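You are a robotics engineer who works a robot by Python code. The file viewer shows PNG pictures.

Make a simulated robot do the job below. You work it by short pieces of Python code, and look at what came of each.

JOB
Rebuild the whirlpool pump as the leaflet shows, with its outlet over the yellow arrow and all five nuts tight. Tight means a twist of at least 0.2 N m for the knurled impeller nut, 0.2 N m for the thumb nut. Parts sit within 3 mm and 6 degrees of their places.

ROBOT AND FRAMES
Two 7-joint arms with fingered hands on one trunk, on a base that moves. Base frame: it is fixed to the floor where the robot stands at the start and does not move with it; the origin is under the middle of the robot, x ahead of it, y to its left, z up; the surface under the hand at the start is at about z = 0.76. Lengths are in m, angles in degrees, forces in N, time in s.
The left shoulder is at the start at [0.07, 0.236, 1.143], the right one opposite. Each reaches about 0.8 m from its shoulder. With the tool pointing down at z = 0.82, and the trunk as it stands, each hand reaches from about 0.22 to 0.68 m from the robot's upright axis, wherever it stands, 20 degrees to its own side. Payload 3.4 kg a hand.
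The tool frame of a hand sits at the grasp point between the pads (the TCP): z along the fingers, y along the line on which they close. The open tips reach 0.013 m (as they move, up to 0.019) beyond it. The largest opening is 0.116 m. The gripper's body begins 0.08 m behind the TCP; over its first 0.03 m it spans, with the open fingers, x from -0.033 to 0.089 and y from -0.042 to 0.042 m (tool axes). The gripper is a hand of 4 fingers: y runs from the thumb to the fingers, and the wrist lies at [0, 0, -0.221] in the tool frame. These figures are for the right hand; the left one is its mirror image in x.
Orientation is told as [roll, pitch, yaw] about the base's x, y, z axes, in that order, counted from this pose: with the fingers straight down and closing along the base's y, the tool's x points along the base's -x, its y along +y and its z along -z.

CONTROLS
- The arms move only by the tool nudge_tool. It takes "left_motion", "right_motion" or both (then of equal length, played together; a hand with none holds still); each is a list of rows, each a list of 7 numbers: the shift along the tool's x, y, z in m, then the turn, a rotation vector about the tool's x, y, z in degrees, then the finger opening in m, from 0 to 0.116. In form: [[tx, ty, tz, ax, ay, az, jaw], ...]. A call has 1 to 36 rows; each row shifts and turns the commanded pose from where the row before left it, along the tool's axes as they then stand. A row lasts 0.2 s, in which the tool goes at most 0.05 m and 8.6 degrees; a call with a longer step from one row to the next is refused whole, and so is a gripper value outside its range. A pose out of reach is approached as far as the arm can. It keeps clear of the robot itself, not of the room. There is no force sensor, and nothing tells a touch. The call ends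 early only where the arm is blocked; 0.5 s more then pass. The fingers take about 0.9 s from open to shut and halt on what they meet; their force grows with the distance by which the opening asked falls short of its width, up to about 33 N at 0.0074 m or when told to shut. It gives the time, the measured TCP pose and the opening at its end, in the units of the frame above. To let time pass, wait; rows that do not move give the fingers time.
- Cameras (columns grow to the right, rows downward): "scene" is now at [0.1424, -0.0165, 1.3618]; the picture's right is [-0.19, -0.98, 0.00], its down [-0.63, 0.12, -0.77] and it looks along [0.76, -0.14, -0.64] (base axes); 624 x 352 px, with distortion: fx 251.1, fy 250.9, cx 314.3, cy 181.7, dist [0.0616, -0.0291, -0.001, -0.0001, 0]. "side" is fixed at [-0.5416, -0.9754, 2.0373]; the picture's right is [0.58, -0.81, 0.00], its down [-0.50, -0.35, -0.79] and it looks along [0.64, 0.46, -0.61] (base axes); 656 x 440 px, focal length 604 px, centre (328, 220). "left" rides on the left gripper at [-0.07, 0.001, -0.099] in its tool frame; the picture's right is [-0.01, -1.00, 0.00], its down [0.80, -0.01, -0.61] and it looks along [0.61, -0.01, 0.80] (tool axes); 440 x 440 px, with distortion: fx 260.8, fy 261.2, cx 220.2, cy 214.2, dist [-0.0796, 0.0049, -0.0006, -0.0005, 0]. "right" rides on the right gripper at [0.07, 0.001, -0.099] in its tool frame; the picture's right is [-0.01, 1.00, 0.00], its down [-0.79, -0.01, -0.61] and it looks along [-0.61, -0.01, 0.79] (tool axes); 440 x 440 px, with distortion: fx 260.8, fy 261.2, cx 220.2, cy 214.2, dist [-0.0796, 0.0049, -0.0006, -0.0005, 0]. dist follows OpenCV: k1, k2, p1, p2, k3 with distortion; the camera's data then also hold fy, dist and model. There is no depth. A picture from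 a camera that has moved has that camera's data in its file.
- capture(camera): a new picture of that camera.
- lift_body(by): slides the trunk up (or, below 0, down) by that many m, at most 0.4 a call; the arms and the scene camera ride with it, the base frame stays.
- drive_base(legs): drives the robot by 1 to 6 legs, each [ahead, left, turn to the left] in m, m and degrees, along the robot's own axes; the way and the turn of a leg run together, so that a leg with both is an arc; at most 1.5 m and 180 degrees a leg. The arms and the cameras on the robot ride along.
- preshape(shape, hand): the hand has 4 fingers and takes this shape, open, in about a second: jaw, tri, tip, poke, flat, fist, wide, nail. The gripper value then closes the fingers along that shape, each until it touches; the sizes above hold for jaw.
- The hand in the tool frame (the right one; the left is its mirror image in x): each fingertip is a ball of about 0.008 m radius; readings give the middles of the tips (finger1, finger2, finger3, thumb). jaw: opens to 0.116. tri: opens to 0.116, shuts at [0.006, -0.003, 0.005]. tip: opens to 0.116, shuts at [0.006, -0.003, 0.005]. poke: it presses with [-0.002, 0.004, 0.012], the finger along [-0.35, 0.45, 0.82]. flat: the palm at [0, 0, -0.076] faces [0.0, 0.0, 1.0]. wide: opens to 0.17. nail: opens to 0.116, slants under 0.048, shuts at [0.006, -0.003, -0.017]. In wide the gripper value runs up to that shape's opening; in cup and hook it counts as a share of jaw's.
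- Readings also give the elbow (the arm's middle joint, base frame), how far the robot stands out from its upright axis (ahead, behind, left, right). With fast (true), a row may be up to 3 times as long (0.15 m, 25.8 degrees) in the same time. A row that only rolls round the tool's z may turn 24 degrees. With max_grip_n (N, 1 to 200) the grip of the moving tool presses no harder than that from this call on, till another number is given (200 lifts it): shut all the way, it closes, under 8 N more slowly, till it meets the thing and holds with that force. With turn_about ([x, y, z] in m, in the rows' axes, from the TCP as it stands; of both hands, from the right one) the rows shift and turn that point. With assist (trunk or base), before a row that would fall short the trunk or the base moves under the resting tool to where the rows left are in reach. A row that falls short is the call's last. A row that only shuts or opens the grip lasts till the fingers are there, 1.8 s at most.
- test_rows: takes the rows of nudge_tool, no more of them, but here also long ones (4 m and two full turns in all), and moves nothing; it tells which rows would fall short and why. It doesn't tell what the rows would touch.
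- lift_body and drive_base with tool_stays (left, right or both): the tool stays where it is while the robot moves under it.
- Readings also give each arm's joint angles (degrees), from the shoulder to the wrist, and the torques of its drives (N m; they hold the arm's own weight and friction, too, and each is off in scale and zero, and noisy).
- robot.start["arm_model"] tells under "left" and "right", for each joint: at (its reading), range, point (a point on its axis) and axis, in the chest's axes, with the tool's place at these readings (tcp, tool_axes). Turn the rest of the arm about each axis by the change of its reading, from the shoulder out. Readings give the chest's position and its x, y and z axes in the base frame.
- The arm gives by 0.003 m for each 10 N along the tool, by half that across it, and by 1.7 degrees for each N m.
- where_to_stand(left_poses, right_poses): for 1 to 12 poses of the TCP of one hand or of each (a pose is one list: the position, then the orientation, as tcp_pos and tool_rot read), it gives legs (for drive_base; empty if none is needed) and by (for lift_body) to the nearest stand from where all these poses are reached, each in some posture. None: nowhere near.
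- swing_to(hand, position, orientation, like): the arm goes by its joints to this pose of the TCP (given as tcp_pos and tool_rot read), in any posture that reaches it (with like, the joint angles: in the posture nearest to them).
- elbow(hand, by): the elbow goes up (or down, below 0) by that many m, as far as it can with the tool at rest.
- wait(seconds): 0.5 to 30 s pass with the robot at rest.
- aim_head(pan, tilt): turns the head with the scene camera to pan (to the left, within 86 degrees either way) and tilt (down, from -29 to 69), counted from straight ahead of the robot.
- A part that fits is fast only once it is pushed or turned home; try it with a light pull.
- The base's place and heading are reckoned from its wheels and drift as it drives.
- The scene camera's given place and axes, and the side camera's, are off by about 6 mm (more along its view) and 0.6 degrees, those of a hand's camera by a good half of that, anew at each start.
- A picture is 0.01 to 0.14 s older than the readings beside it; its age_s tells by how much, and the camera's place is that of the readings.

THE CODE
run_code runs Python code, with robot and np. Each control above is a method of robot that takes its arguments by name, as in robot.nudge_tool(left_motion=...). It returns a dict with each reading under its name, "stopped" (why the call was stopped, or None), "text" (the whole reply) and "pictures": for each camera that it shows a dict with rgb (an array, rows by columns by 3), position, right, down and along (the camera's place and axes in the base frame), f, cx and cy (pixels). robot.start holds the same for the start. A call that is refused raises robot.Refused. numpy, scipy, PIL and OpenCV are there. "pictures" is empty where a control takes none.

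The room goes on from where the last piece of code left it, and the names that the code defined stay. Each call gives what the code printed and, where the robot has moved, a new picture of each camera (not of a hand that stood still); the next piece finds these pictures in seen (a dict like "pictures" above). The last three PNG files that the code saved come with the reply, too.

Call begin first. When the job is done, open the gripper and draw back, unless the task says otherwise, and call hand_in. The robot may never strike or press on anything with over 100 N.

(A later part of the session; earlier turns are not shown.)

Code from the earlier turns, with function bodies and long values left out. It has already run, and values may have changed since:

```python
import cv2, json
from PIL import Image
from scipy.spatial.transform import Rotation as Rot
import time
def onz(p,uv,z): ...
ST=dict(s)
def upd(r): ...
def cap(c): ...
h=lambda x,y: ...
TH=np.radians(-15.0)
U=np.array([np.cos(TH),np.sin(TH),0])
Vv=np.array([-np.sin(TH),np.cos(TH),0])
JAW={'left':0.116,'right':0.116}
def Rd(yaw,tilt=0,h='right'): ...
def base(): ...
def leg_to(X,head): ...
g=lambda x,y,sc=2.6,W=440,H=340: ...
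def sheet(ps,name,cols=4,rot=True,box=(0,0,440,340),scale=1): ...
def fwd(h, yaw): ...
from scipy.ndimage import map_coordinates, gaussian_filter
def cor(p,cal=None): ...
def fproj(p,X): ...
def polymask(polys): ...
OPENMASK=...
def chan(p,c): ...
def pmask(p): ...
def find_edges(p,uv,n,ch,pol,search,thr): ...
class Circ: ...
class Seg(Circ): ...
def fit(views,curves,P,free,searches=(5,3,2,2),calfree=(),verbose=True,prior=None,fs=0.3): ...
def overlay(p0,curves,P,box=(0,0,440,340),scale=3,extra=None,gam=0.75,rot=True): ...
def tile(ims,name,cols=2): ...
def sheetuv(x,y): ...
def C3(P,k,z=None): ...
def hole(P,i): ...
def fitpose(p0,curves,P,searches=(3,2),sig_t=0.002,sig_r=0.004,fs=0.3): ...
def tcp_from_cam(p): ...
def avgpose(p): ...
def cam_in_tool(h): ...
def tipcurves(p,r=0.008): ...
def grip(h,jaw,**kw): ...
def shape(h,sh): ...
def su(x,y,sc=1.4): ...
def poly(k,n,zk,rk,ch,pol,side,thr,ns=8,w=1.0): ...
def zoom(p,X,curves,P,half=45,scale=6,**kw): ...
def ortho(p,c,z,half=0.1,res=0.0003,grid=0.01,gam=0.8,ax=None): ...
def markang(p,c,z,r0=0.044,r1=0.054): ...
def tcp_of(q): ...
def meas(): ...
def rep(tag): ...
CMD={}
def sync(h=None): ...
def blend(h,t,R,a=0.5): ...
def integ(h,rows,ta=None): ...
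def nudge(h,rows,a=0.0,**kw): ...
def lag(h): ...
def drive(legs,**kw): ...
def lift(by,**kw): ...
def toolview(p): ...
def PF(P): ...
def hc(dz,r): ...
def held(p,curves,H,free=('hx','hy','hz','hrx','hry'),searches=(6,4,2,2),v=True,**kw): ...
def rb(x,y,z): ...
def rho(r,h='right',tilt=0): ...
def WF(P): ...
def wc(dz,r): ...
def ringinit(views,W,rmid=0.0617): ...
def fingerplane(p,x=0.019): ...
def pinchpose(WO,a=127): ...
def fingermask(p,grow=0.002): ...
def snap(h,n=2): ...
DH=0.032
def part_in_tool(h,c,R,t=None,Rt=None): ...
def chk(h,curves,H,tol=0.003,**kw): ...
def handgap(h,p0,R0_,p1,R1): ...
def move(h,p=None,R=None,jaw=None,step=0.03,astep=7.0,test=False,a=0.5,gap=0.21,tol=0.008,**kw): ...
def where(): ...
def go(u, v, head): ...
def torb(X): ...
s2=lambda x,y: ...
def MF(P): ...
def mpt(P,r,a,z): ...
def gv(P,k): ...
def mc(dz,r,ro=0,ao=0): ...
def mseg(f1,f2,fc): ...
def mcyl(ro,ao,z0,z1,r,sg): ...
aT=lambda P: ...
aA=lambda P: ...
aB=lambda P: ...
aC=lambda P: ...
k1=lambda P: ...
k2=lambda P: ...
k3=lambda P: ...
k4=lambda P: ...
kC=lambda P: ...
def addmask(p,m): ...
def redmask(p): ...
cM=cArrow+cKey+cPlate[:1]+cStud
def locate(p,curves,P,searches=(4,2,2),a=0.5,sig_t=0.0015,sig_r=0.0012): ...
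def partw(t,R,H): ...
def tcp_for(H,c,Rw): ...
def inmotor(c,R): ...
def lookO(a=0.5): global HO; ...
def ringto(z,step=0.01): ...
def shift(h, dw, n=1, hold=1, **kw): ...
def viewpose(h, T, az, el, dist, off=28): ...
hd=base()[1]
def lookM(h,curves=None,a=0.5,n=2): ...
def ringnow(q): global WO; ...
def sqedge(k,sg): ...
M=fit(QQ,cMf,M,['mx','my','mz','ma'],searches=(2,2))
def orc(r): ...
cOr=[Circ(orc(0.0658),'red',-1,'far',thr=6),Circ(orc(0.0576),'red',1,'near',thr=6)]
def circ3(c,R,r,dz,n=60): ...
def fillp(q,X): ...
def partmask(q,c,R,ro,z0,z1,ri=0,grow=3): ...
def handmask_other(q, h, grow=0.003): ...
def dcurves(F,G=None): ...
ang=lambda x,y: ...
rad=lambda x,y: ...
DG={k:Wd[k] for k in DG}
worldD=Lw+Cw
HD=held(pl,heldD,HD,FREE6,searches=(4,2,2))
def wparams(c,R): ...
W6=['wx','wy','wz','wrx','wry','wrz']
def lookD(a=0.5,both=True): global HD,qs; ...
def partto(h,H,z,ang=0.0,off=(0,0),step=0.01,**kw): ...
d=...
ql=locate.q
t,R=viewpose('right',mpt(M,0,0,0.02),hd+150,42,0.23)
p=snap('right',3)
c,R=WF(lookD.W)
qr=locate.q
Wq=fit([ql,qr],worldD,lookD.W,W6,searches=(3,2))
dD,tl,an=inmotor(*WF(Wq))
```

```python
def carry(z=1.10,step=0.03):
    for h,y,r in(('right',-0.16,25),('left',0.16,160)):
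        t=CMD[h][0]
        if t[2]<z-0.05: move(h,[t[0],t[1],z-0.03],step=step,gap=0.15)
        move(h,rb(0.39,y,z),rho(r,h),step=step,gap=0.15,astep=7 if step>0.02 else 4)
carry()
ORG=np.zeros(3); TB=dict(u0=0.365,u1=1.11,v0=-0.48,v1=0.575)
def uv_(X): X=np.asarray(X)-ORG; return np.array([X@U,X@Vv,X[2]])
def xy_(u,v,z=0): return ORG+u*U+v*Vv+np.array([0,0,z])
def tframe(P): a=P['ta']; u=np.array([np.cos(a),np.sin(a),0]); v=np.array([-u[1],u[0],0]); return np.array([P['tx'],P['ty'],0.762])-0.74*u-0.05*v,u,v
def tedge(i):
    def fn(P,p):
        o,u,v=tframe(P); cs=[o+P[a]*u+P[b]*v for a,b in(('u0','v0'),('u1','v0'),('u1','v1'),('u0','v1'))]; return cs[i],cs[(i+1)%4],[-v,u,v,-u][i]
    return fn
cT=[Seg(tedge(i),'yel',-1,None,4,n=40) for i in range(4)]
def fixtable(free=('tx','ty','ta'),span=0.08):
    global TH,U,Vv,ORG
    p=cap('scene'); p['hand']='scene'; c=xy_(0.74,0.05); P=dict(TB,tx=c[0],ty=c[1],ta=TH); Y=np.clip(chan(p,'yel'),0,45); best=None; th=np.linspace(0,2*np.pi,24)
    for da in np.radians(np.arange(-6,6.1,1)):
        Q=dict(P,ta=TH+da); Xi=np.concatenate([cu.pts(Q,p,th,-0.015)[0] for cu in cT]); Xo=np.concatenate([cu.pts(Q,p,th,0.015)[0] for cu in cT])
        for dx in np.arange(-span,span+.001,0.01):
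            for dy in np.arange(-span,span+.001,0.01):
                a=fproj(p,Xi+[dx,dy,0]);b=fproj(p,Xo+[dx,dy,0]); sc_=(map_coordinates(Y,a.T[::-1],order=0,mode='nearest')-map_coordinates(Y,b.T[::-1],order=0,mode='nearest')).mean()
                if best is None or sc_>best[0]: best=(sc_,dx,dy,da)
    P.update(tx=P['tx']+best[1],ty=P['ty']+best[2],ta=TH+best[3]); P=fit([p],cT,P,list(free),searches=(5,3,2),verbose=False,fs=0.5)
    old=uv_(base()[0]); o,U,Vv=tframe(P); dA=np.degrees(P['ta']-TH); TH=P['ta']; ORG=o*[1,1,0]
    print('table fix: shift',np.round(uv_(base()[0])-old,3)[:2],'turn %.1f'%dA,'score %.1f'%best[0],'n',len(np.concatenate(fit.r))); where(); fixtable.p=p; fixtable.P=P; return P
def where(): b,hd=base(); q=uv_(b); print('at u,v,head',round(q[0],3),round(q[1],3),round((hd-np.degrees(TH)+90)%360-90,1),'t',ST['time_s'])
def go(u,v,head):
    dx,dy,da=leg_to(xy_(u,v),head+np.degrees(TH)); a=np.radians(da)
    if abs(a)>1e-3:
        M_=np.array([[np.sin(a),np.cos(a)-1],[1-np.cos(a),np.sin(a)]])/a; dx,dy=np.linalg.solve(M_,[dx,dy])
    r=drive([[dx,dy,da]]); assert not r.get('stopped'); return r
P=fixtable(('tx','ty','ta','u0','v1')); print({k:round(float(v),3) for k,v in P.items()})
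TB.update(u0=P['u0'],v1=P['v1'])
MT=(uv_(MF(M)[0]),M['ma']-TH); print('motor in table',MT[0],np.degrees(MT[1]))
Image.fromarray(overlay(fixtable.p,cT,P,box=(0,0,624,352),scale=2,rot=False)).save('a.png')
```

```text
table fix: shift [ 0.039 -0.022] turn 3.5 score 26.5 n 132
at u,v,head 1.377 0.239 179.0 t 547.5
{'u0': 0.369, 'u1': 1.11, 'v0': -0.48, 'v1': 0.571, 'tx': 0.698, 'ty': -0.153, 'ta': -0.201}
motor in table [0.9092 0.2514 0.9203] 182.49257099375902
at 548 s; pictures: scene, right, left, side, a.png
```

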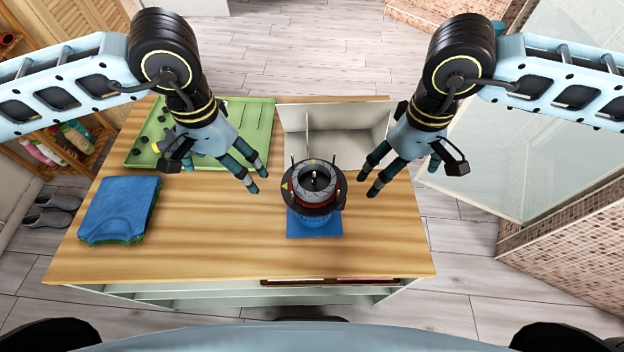

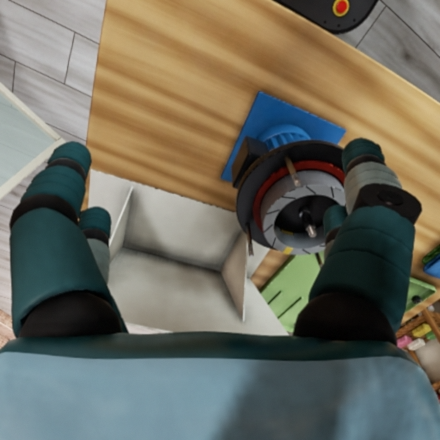

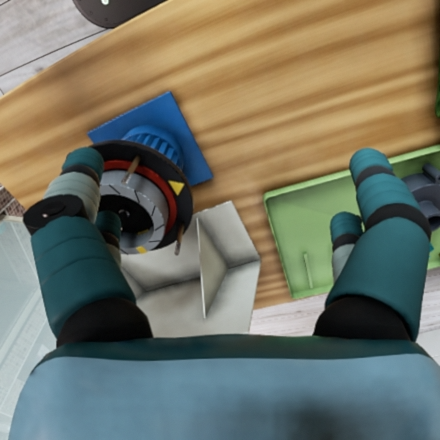

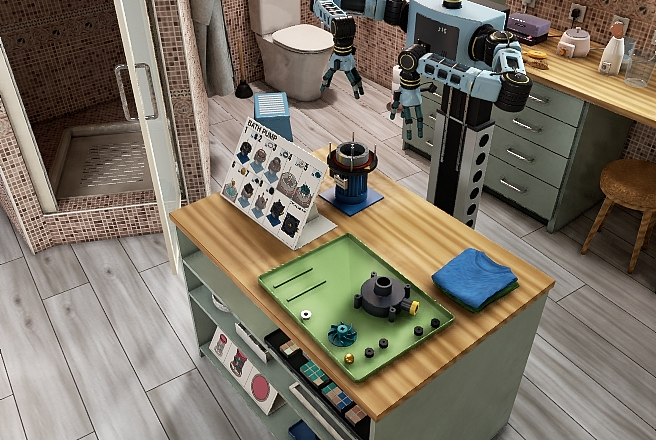

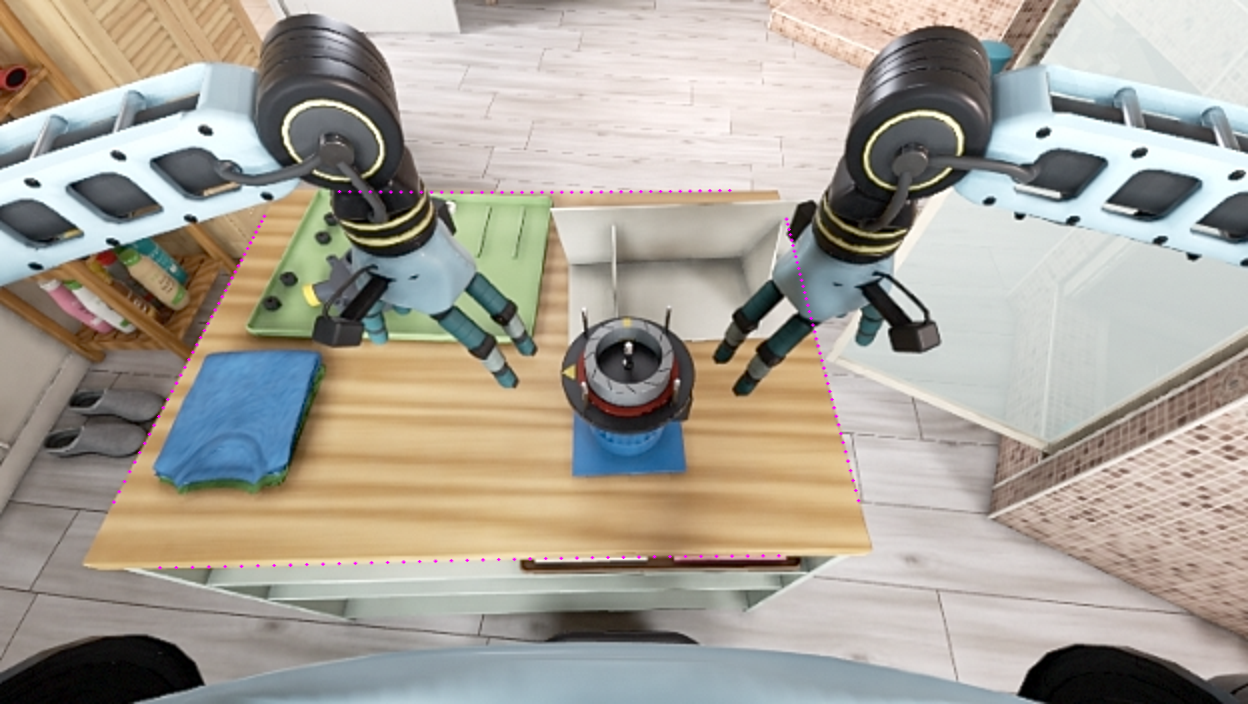

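```python
def to_side_from_motor():
    go(1.46,0.24,180); go(1.46,-0.47,180); go(1.36,-0.72,135); go(1.10,-0.815,90); fixtable()
def to_front_from_side():
    go(0.38,-0.815,90); fixtable(span=0.05); go(0.13,-0.715,45); go(0.025,-0.475,0); 
t0=time.time()
to_side_from_motor(); to_front_from_side(); go(0.03,-0.16,0); fixtable(); print(time.time()-t0)
Image.fromarray(overlay(fixtable.p,cT,fixtable.P,box=(0,0,624,352),scale=2,rot=False)).save('a.png')
```

```text
table fix: shift [0.009 0.007] turn -1.8 score 24.2 n 116
at u,v,head 1.107 -0.81 91.1 t 559.2
table fix: shift [0.028 0.013] turn -0.1 score 25.4 n 94
at u,v,head 0.388 -0.818 91.7 t 563.2
table fix: shift [-0.013 -0.04 ] turn -2.5 score 20.7 n 107
at u,v,head 0.017 -0.191 2.2 t 570.9
34.416279792785645
at 571 s; pictures: scene, right, left, side, a.png
```

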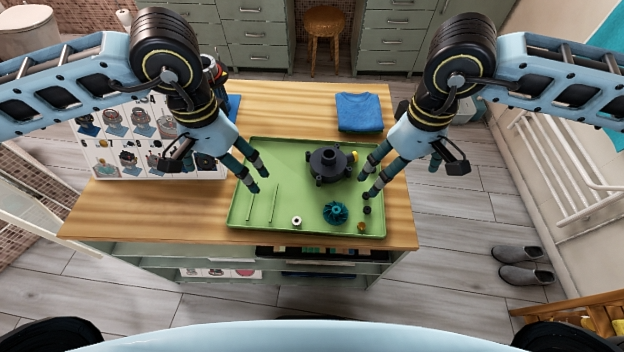

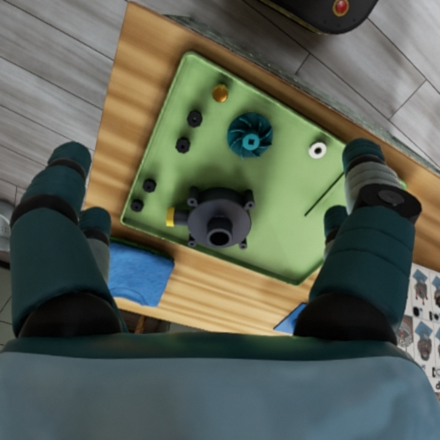

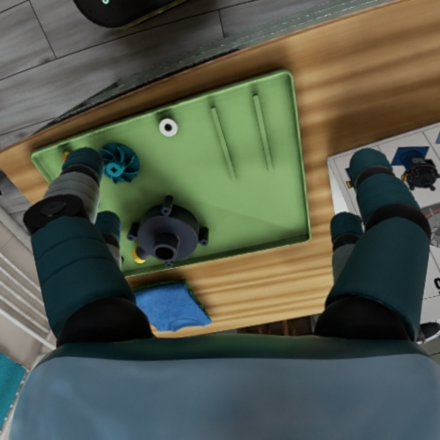

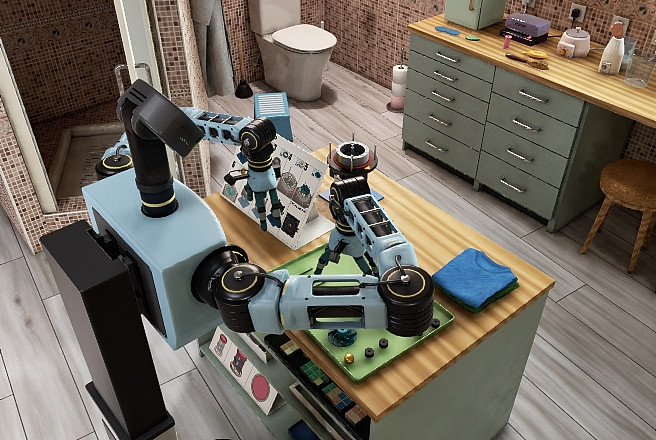

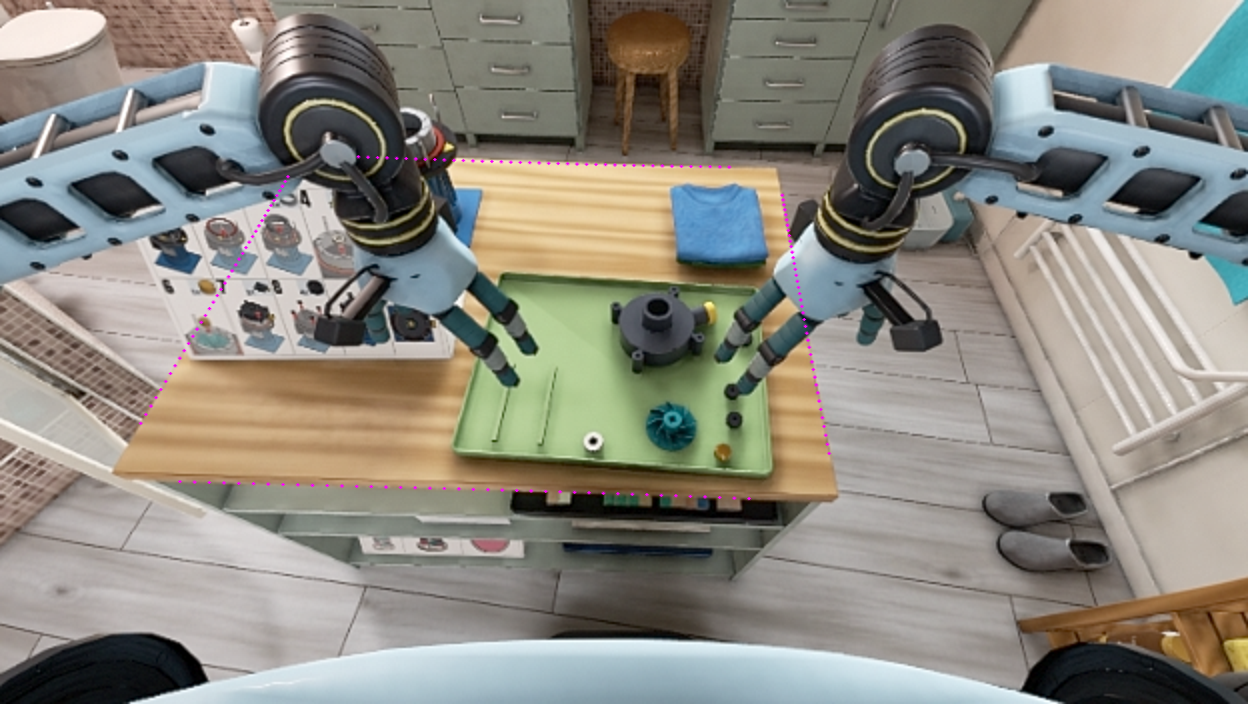

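```python
move('right',rb(0.40,-0.28,1.10),rho(25)); lift(-0.18)
def blob(p,X0,score,thr,rad=0.035):
    q=cor(p); uv=fproj(q,np.array([X0]))[0]; d=(X0-q['position'])@q['along']; r=rad/d*q['f']
    m=(score>thr)&~pmask(p); n,lab,st,ce=cv2.connectedComponentsWithStats(m.astype(np.uint8))
    c=[(st[i,4],i) for i in range(1,n) if np.linalg.norm(ce[i]-uv)<r]; i=max(c)[1]
    return onz(q,ce[i],X0[2])
S0=xy_(0.434,-0.1255,0.774)
move('left',S0+[0,0,0.10],rho(160,'left')); p=snap('left'); a=p['rgb'].astype(float)
S1=blob(p,S0,a.min(2),0.85*np.percentile(a.min(2),99.7)); print(S1-S0)
move('left',S1+[0,0,0.055],rho(160,'left'),step=0.015); pa=snap('left')
move('left',S1+[0,0,0.055],rho(80,'left')); pb=snap('left')
cS=[Circ(lambda P,p:(C3(P,'s'),P['sro']),'blue',-1,'far',thr=6,n=48),Circ(lambda P,p:(C3(P,'s'),P['sri']),'blue',1,'near',thr=6,n=24)]
PS=fit([pa,pb],cS,dict(sx=S1[0],sy=S1[1],sz=0.776,sro=0.0149,sri=0.0064),['sx','sy','sz'],searches=(7,4,2,2))
tile([zoom(q,C3(PS,'s'),cS,PS,50,7) for q in(pa,pb)],'a.png')
```

```text
move err left [-0.0016 -0.0035 -0.0014] 0.3
[ 0.0073 -0.0091  0.    ]
n 72 med 0.123 per view [0.13, 0.11]
{'sx': 0.3766, 'sy': -0.2511, 'sz': 0.7758}
at 581 s; pictures: scene, right, left, side, a.png
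```

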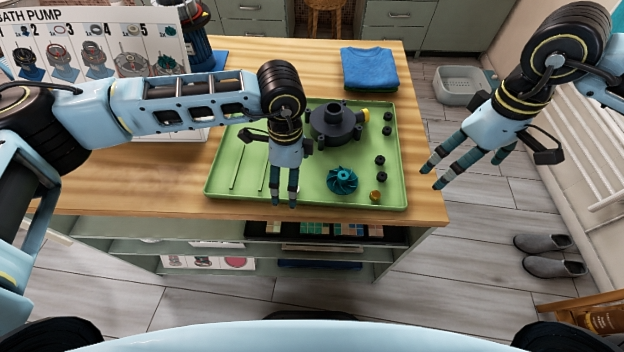

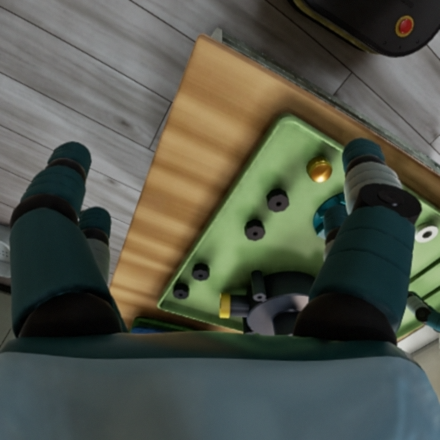

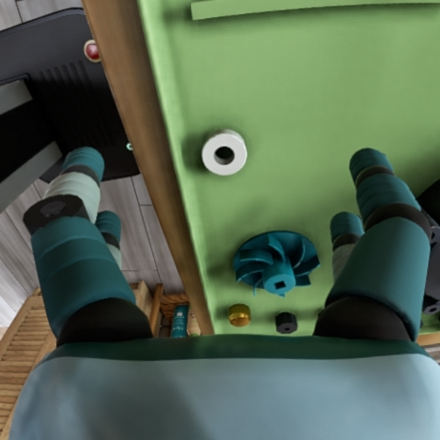

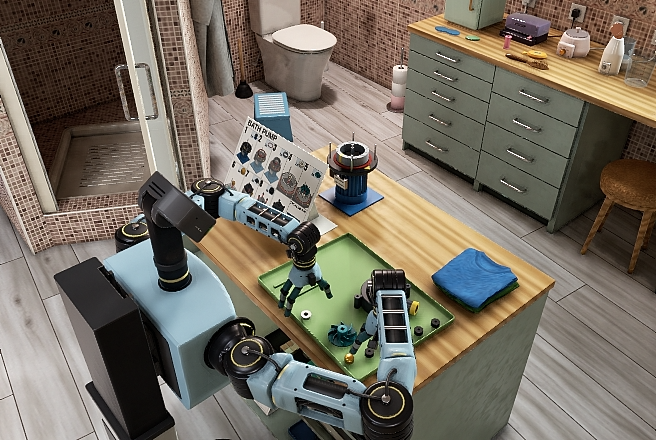

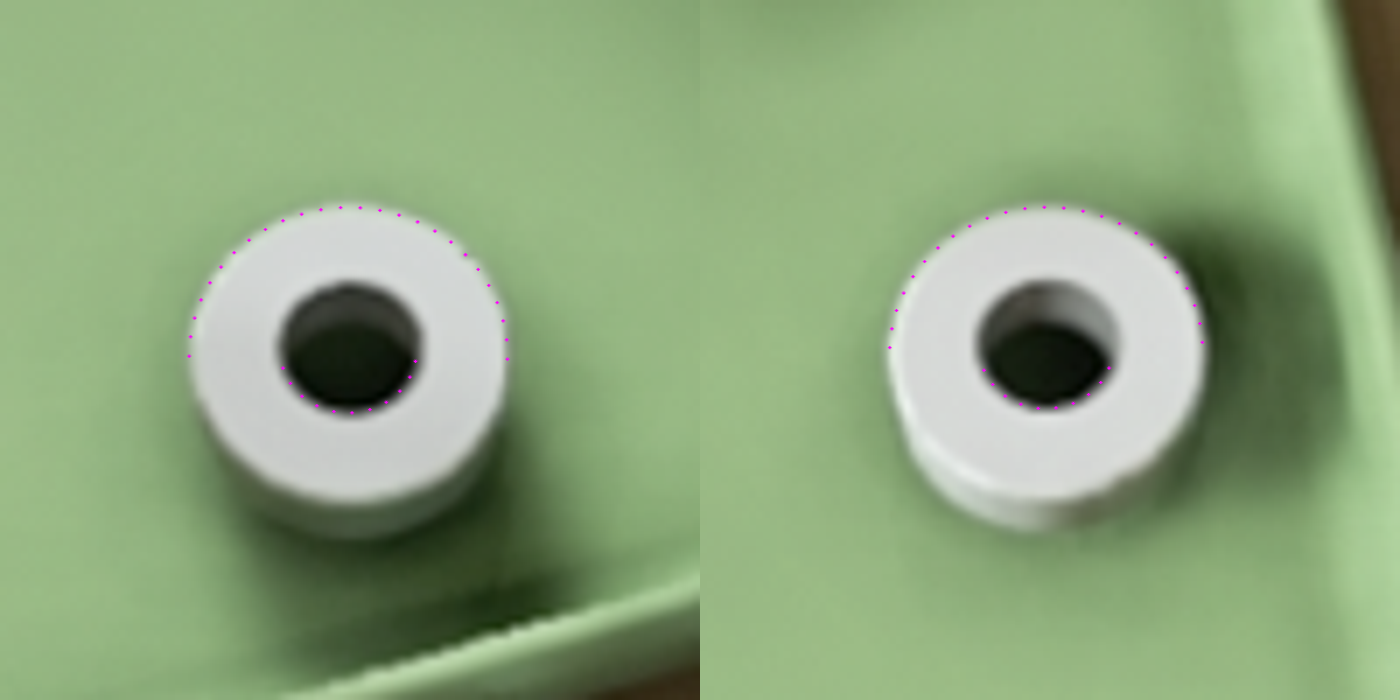

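```python
Sc=C3(PS,'s'); RS=rho(175,'left'); SH=0.0095
move('left',Sc+[0,0,0.04],RS,jaw=0.036); upd(robot.wait(seconds=0.5))
heldS=[Circ(hc(SH,0.0149),'blue',-1,'far',thr=5,n=60),Circ(hc(SH,0.0064),'blue',1,None,thr=5,n=30),Circ(hc(SH,0.0149),'blue',-1,'near',thr=5,n=60,w=0.5)]
def relS(H=None,free=('hx','hy','hz')):
    p=snap('left'); H=H or part_in_tool('left',Sc-[0,0,SH],np.eye(3)); H=held(p,heldS,H,free,searches=(5,3,2)); relS.p=p; return H
move('left',[Sc[0],Sc[1],0.786],step=0.008); HS=relS()
for z in (0.781,0.779,0.777):
    e=CMD['left'][1]@np.array([HS['hx'],HS['hy'],0])*0.6; t=CMD['left'][0]
    move('left',[t[0]+e[0],t[1]+e[1],z],step=0.003,a=0); HS=relS(); print(z,lag('left')[0],ST['left_tcp_pos'][2],ST['left_joint torques'])
Image.fromarray(overlay(toolview(relS.p),heldS,HS,box=(120,100,320,280),scale=5)).save('a.png')
```

```text
held mm [-0.04  1.42 19.81] deg [   0.1    0.1 -161.4] res 0.19 88
held mm [ 1.17  0.83 15.83] deg [   0.1    0.1 -161.4] res 0.15 87
0.781 [-0.9  1.7 -1.6] 0.7794 [10.6, -0.23, 5.47, 1.82, -0.04, -0.13, -0.02]
held mm [ 0.83 -0.2  13.96] deg [   0.1    0.1 -161.4] res 0.17 86
0.779 [-1.1 -0.4  0. ] 0.779 [10.78, -0.44, 5.5, 1.83, -0.08, -0.17, -0.03]
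held mm [ 0.58 -0.28 13.05] deg [   0.1   -0.  -161.4] res 0.16 86
0.777 [-2.2  1.8  1.5] 0.7785 [10.51, 0.42, 4.88, 1.27, -0.12, -0.15, -0.07]
at 588 s; pictures: scene, left, side, a.png
```

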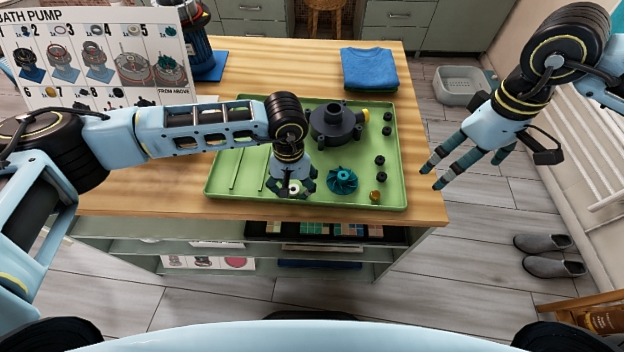

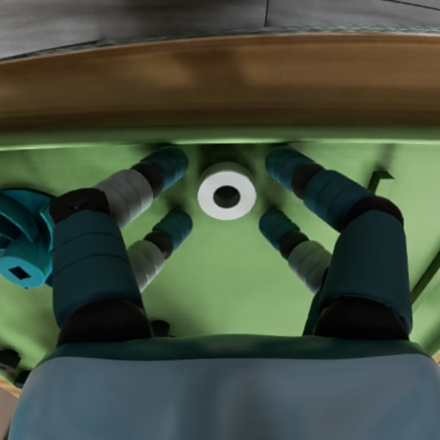

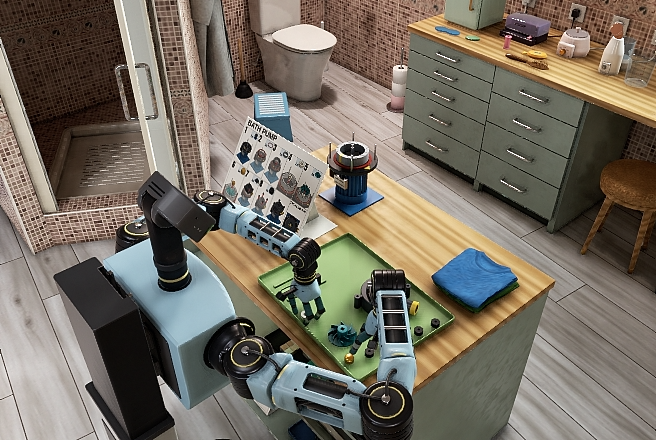

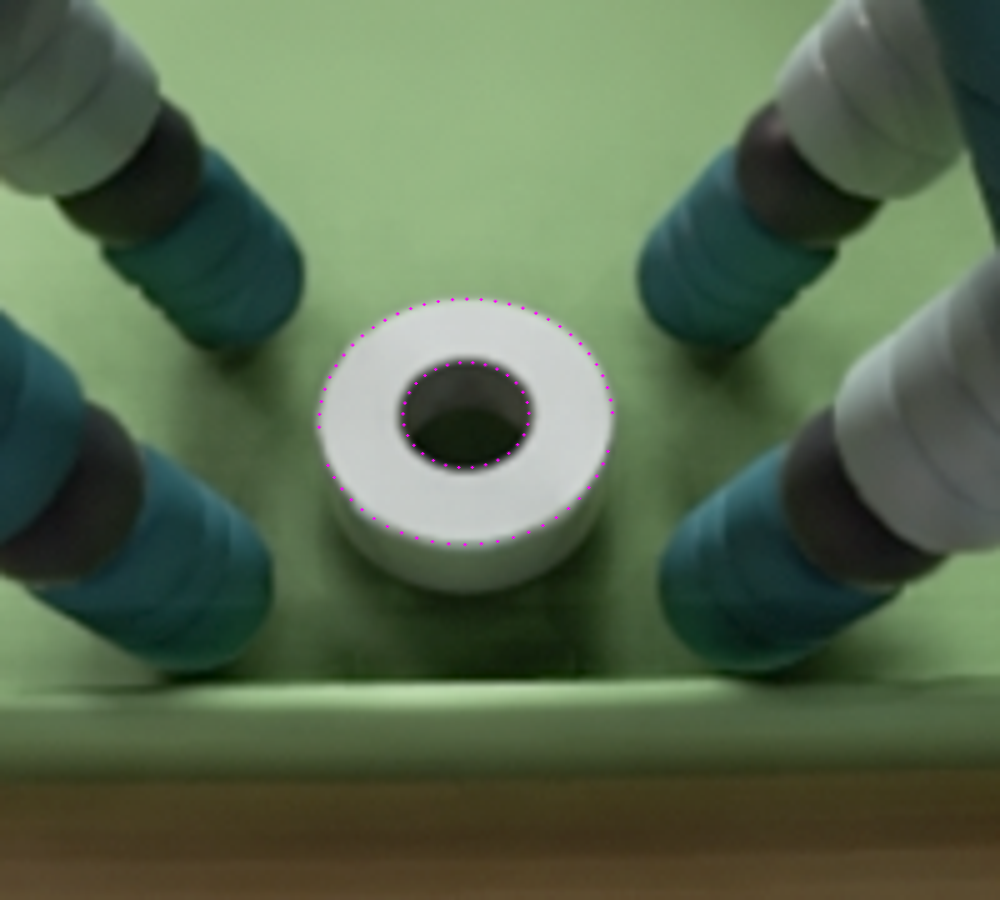

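```python
shift('left',[0,0,0.0008])
grip('left',0.0,max_grip_n=10); upd(robot.wait(seconds=0.5)); print(ST['left_opening'],ST['left_fingertips'],lag('left')[0]); HS=relS(HS); p1=relS.p
shift('left',[0,0,0.007],3); print(ST['left_opening'],ST['left_fingertips'],lag('left')[0]); HS=relS(HS); p2=relS.p
tile([overlay(toolview(q),heldS,HS,box=(140,120,310,270),scale=5) for q in(p1,p2)],'a.png')
```

```text
0.0038 [[-0.0184, 0.0124, 0.0054], [0.0188, 0.0119, 0.0051], [0.0185, -0.0125, 0.0052], [-0.0186, -0.0106, 0.0058]] [-1.7 -0.   1.3]
held mm [-3.96  0.35  6.17] deg [   0.1   -0.  -161.4] res 0.07 42
0.0032 [[-0.0188, 0.0077, 0.0032], [0.0191, 0.0054, 0.0031], [0.0186, -0.007, 0.0029], [-0.0187, -0.0048, 0.0021]] [-0.3  0.3 -0.4]
held mm [ 0.76 -0.51 13.73] deg [   0.1   -0.  -161.4] res 0.15 18
at 591 s; pictures: scene, left, side, a.png
```

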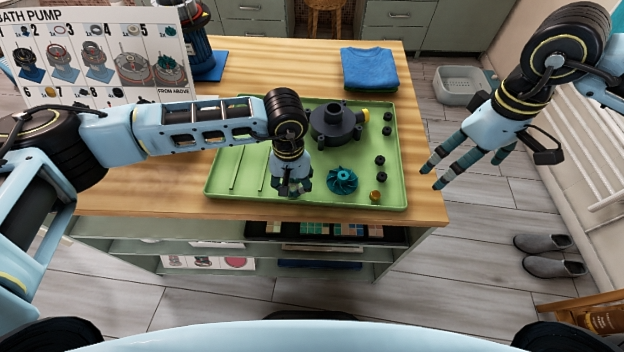

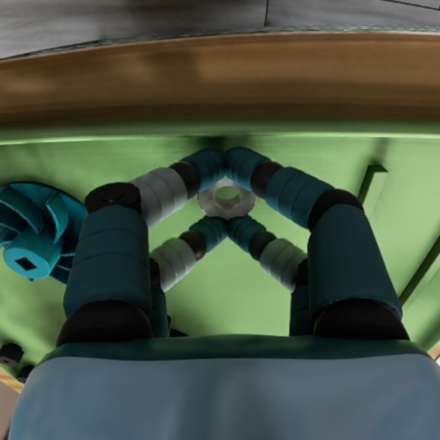

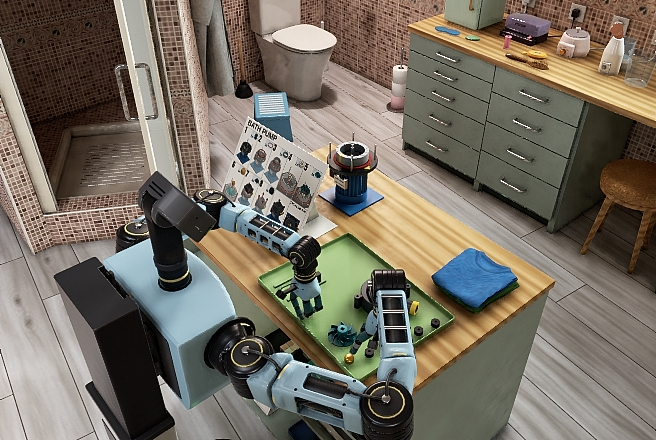

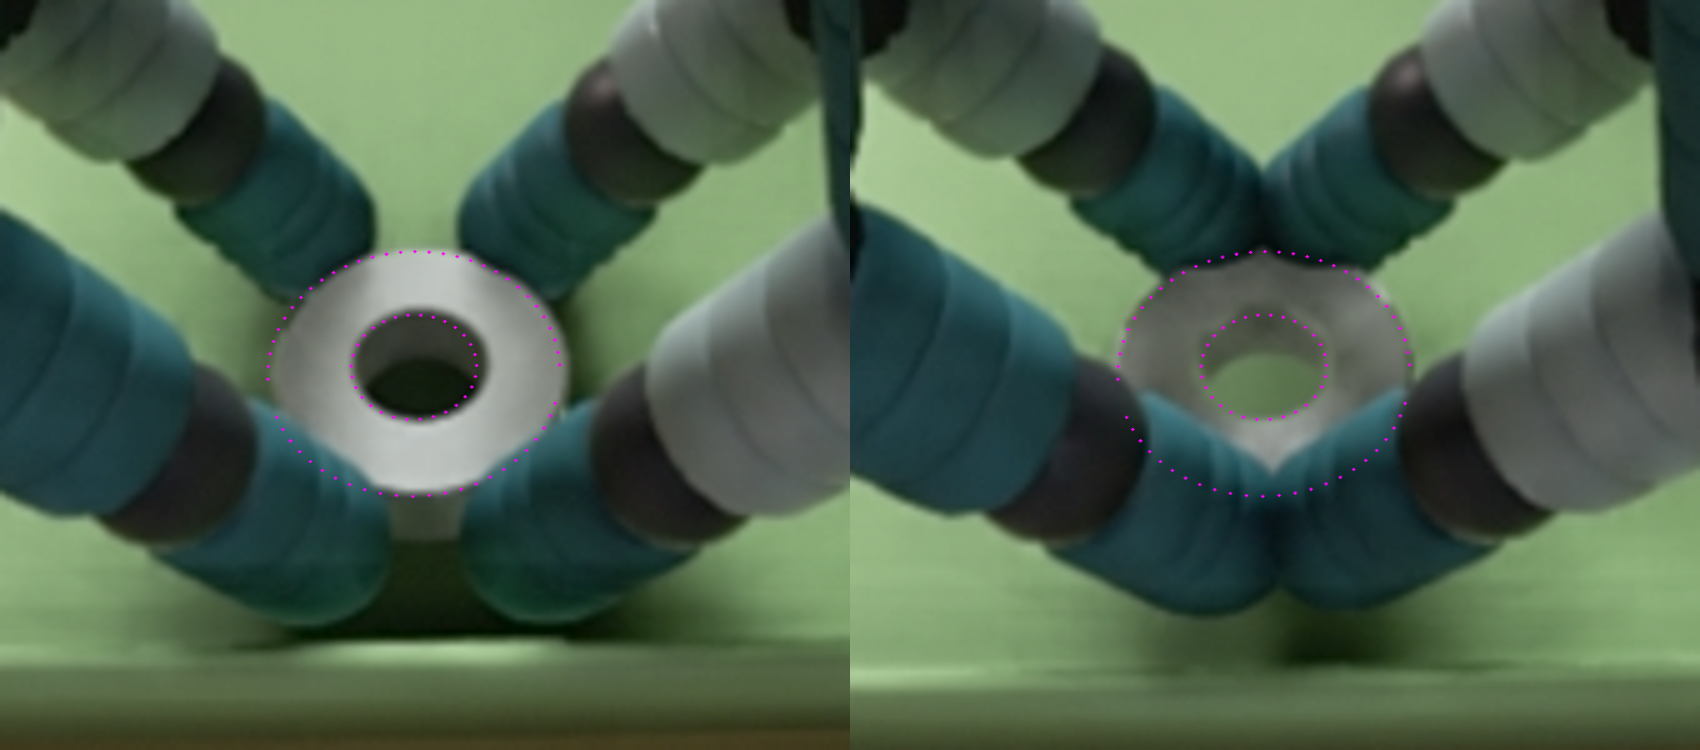

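```python
t=CMD['left'][0]
move('left',[t[0],t[1],0.797],step=0.004)
rl=xy_(0.47,-0.057,0.797)
move('left',rl,rho(88,'left'),step=0.008,astep=5)
p=snap('left',2); print(ST['left_fingertips'])
def tools_axes(p): t,R=p['tcp']; a=R[:,0]*[1,1,0]; a/=np.linalg.norm(a); return a,np.array([-a[1],a[0],0])
tile([ortho(p,p['tcp'][0],0.773,0.07,0.00015,ax=tools_axes(p)),overlay(p,[],{},scale=2.2)],'a.png')
```

```text
[[-0.0188, 0.0077, 0.0032], [0.0191, 0.0054, 0.0031], [0.0186, -0.007, 0.0029], [-0.0187, -0.0048, 0.0021]]
at 596 s; pictures: scene, left, side, a.png
```

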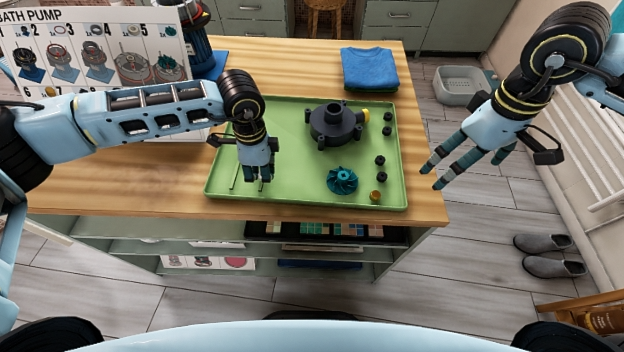

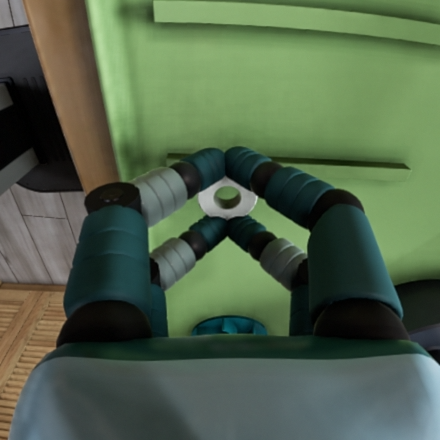

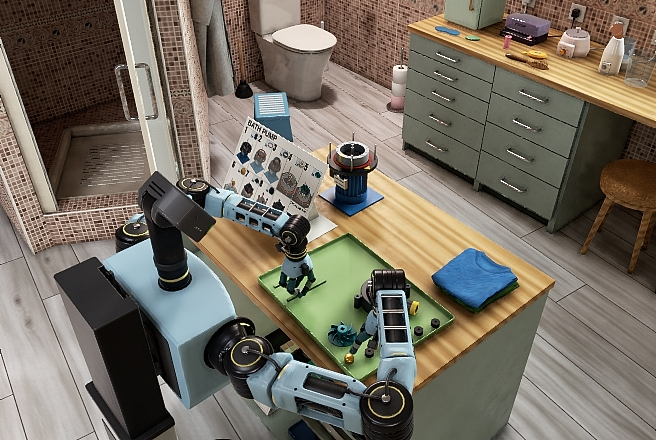

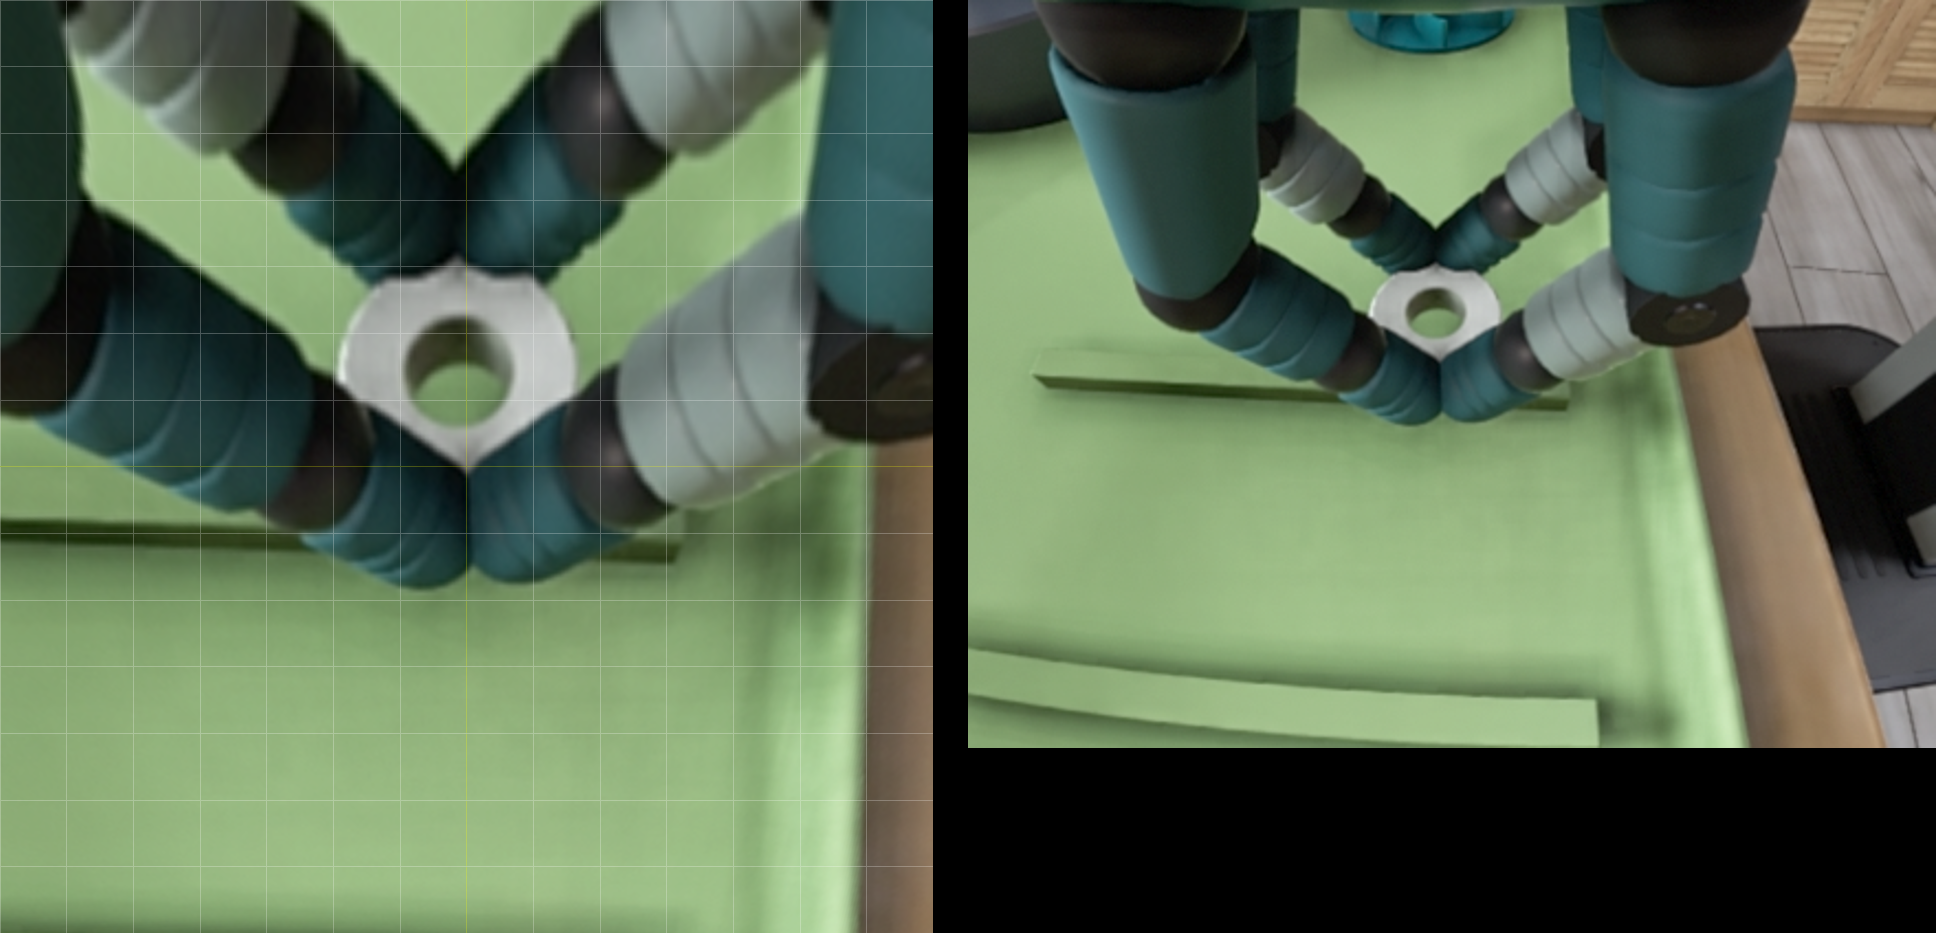

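```python
t,R=p['tcp']; a_,b_=tools_axes(p); tg=t-0.0068*a_
move('left',[tg[0],tg[1],0.791],step=0.003); p=snap('left',2); im1=ortho(p,p['tcp'][0],0.773,0.04,0.0001,ax=tools_axes(p))
move('left',[tg[0],tg[1],0.786],step=0.002,a=0); print(lag('left')[0])
grip('left',0.032); upd(robot.wait(seconds=0.5))
HS=relS(dict(hx=0,hy=0,hz=0.013,hrx=0,hry=0)); p=relS.p
tile([im1,ortho(p,p['tcp'][0],0.773,0.04,0.0001,ax=tools_axes(p))],'a.png'); print(p['tcp'][0][2]-HS['hz'])
```

```text
[ 0.3  0.3 -0.3]
held mm [-0.87 -1.2  11.08] deg [0. 0. 0.] res 0.16 85
0.775022407275664
at 600 s; pictures: scene, left, side, a.png
```

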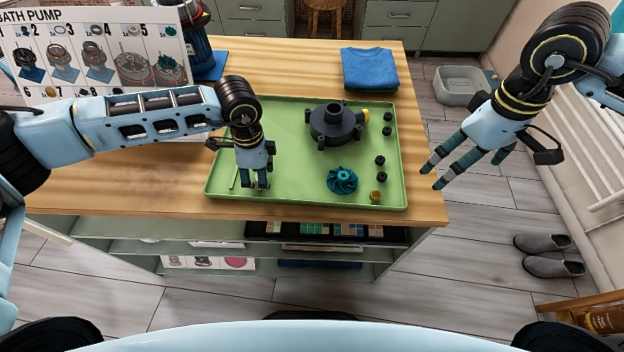

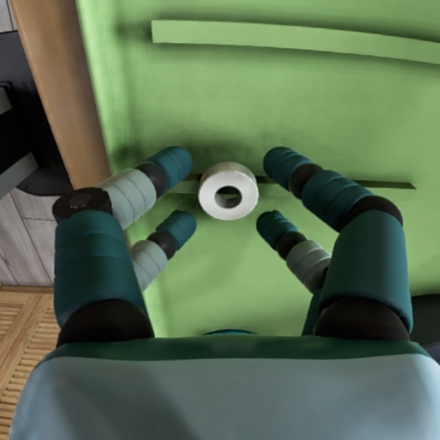

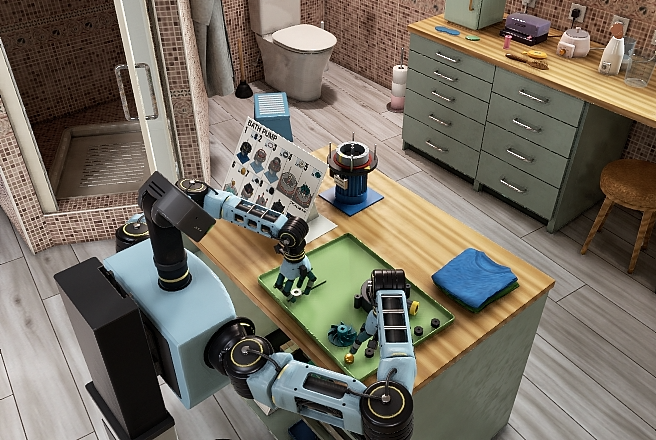

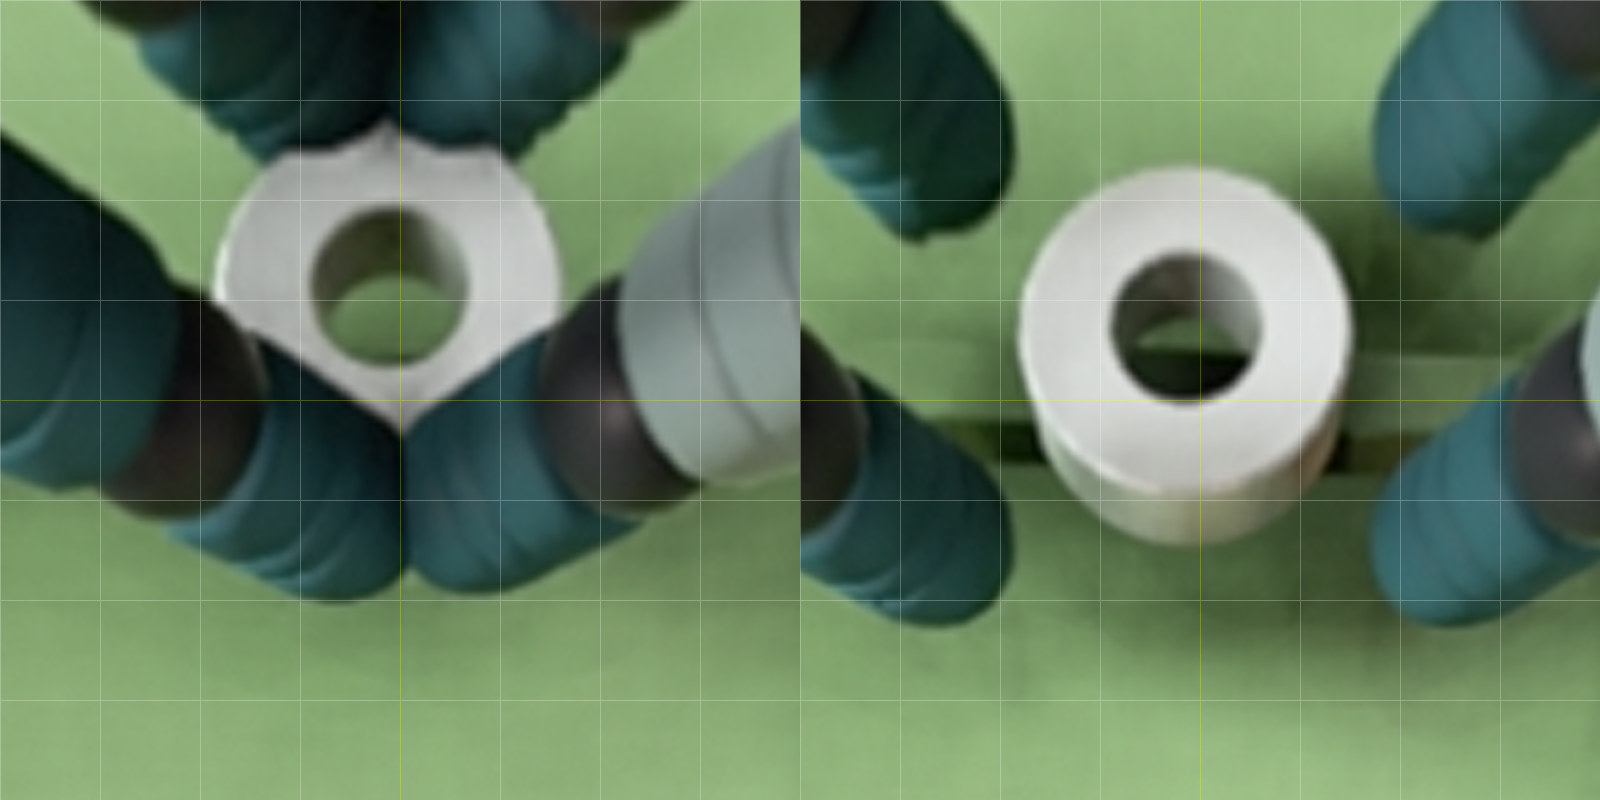

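```python
def tnudge(h,d,n=1,hold=1,**kw): return nudge(h,[[*(np.array(d,float)/n),0,0,0,JAW[h]]]*n+[[0,0,0,0,0,0,JAW[h]]]*hold,**kw)
tnudge('left',[HS['hx'],HS['hy'],HS['hz']-0.0078],2); HS=relS(dict(HS,hx=0,hy=0,hz=0.008))
if abs(HS['hz']-0.0078)>0.001 or abs(HS['hx'])>0.001: tnudge('left',[HS['hx']*.8,HS['hy']*.8,(HS['hz']-0.0078)*.8]); HS=relS(HS)
grip('left',0.0,max_grip_n=12); upd(robot.wait(seconds=1.0)); print(ST['left_opening'],ST['left_fingertips'],lag('left')[0])
shift('left',[0,0,0.012],4); upd(robot.wait(seconds=1.0)); print(ST['left_opening'],ST['left_fingertips'])
p=snap('left',3); p['mask']=fingermask(p,-0.0005)
heldS=[Circ(hc(SH,0.0149),'blue',-1,None,thr=5,n=60),Circ(hc(SH,0.0064),'rgb',0,None,thr=4,n=30),Circ(hc(0,0.0064),'rgb',0,'far',thr=4,n=30)]
HS=held(p,heldS,dict(HS,hx=0,hy=0),('hx','hy','hz'),searches=(4,3,2))
Image.fromarray(overlay(toolview(p),heldS,HS,box=(140,120,310,270),scale=6)).save('a.png')
```

```text
held mm [-0.77  0.46  7.98] deg [0. 0. 0.] res 0.13 85
0.0011 [[-0.0191, 0.0074, 0.0034], [0.0192, 0.0077, 0.004], [0.0188, -0.0062, 0.0032], [-0.0191, -0.0055, 0.0031]] [-0.4 -0.1  0.7]
0.0011 [[-0.0191, 0.0074, 0.0034], [0.0192, 0.0077, 0.004], [0.0188, -0.0062, 0.0032], [-0.0191, -0.0055, 0.0031]]
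held mm [0.51 0.11 8.38] deg [0. 0. 0.] res 0.4 57
at 605 s; pictures: scene, left, side, a.png
```

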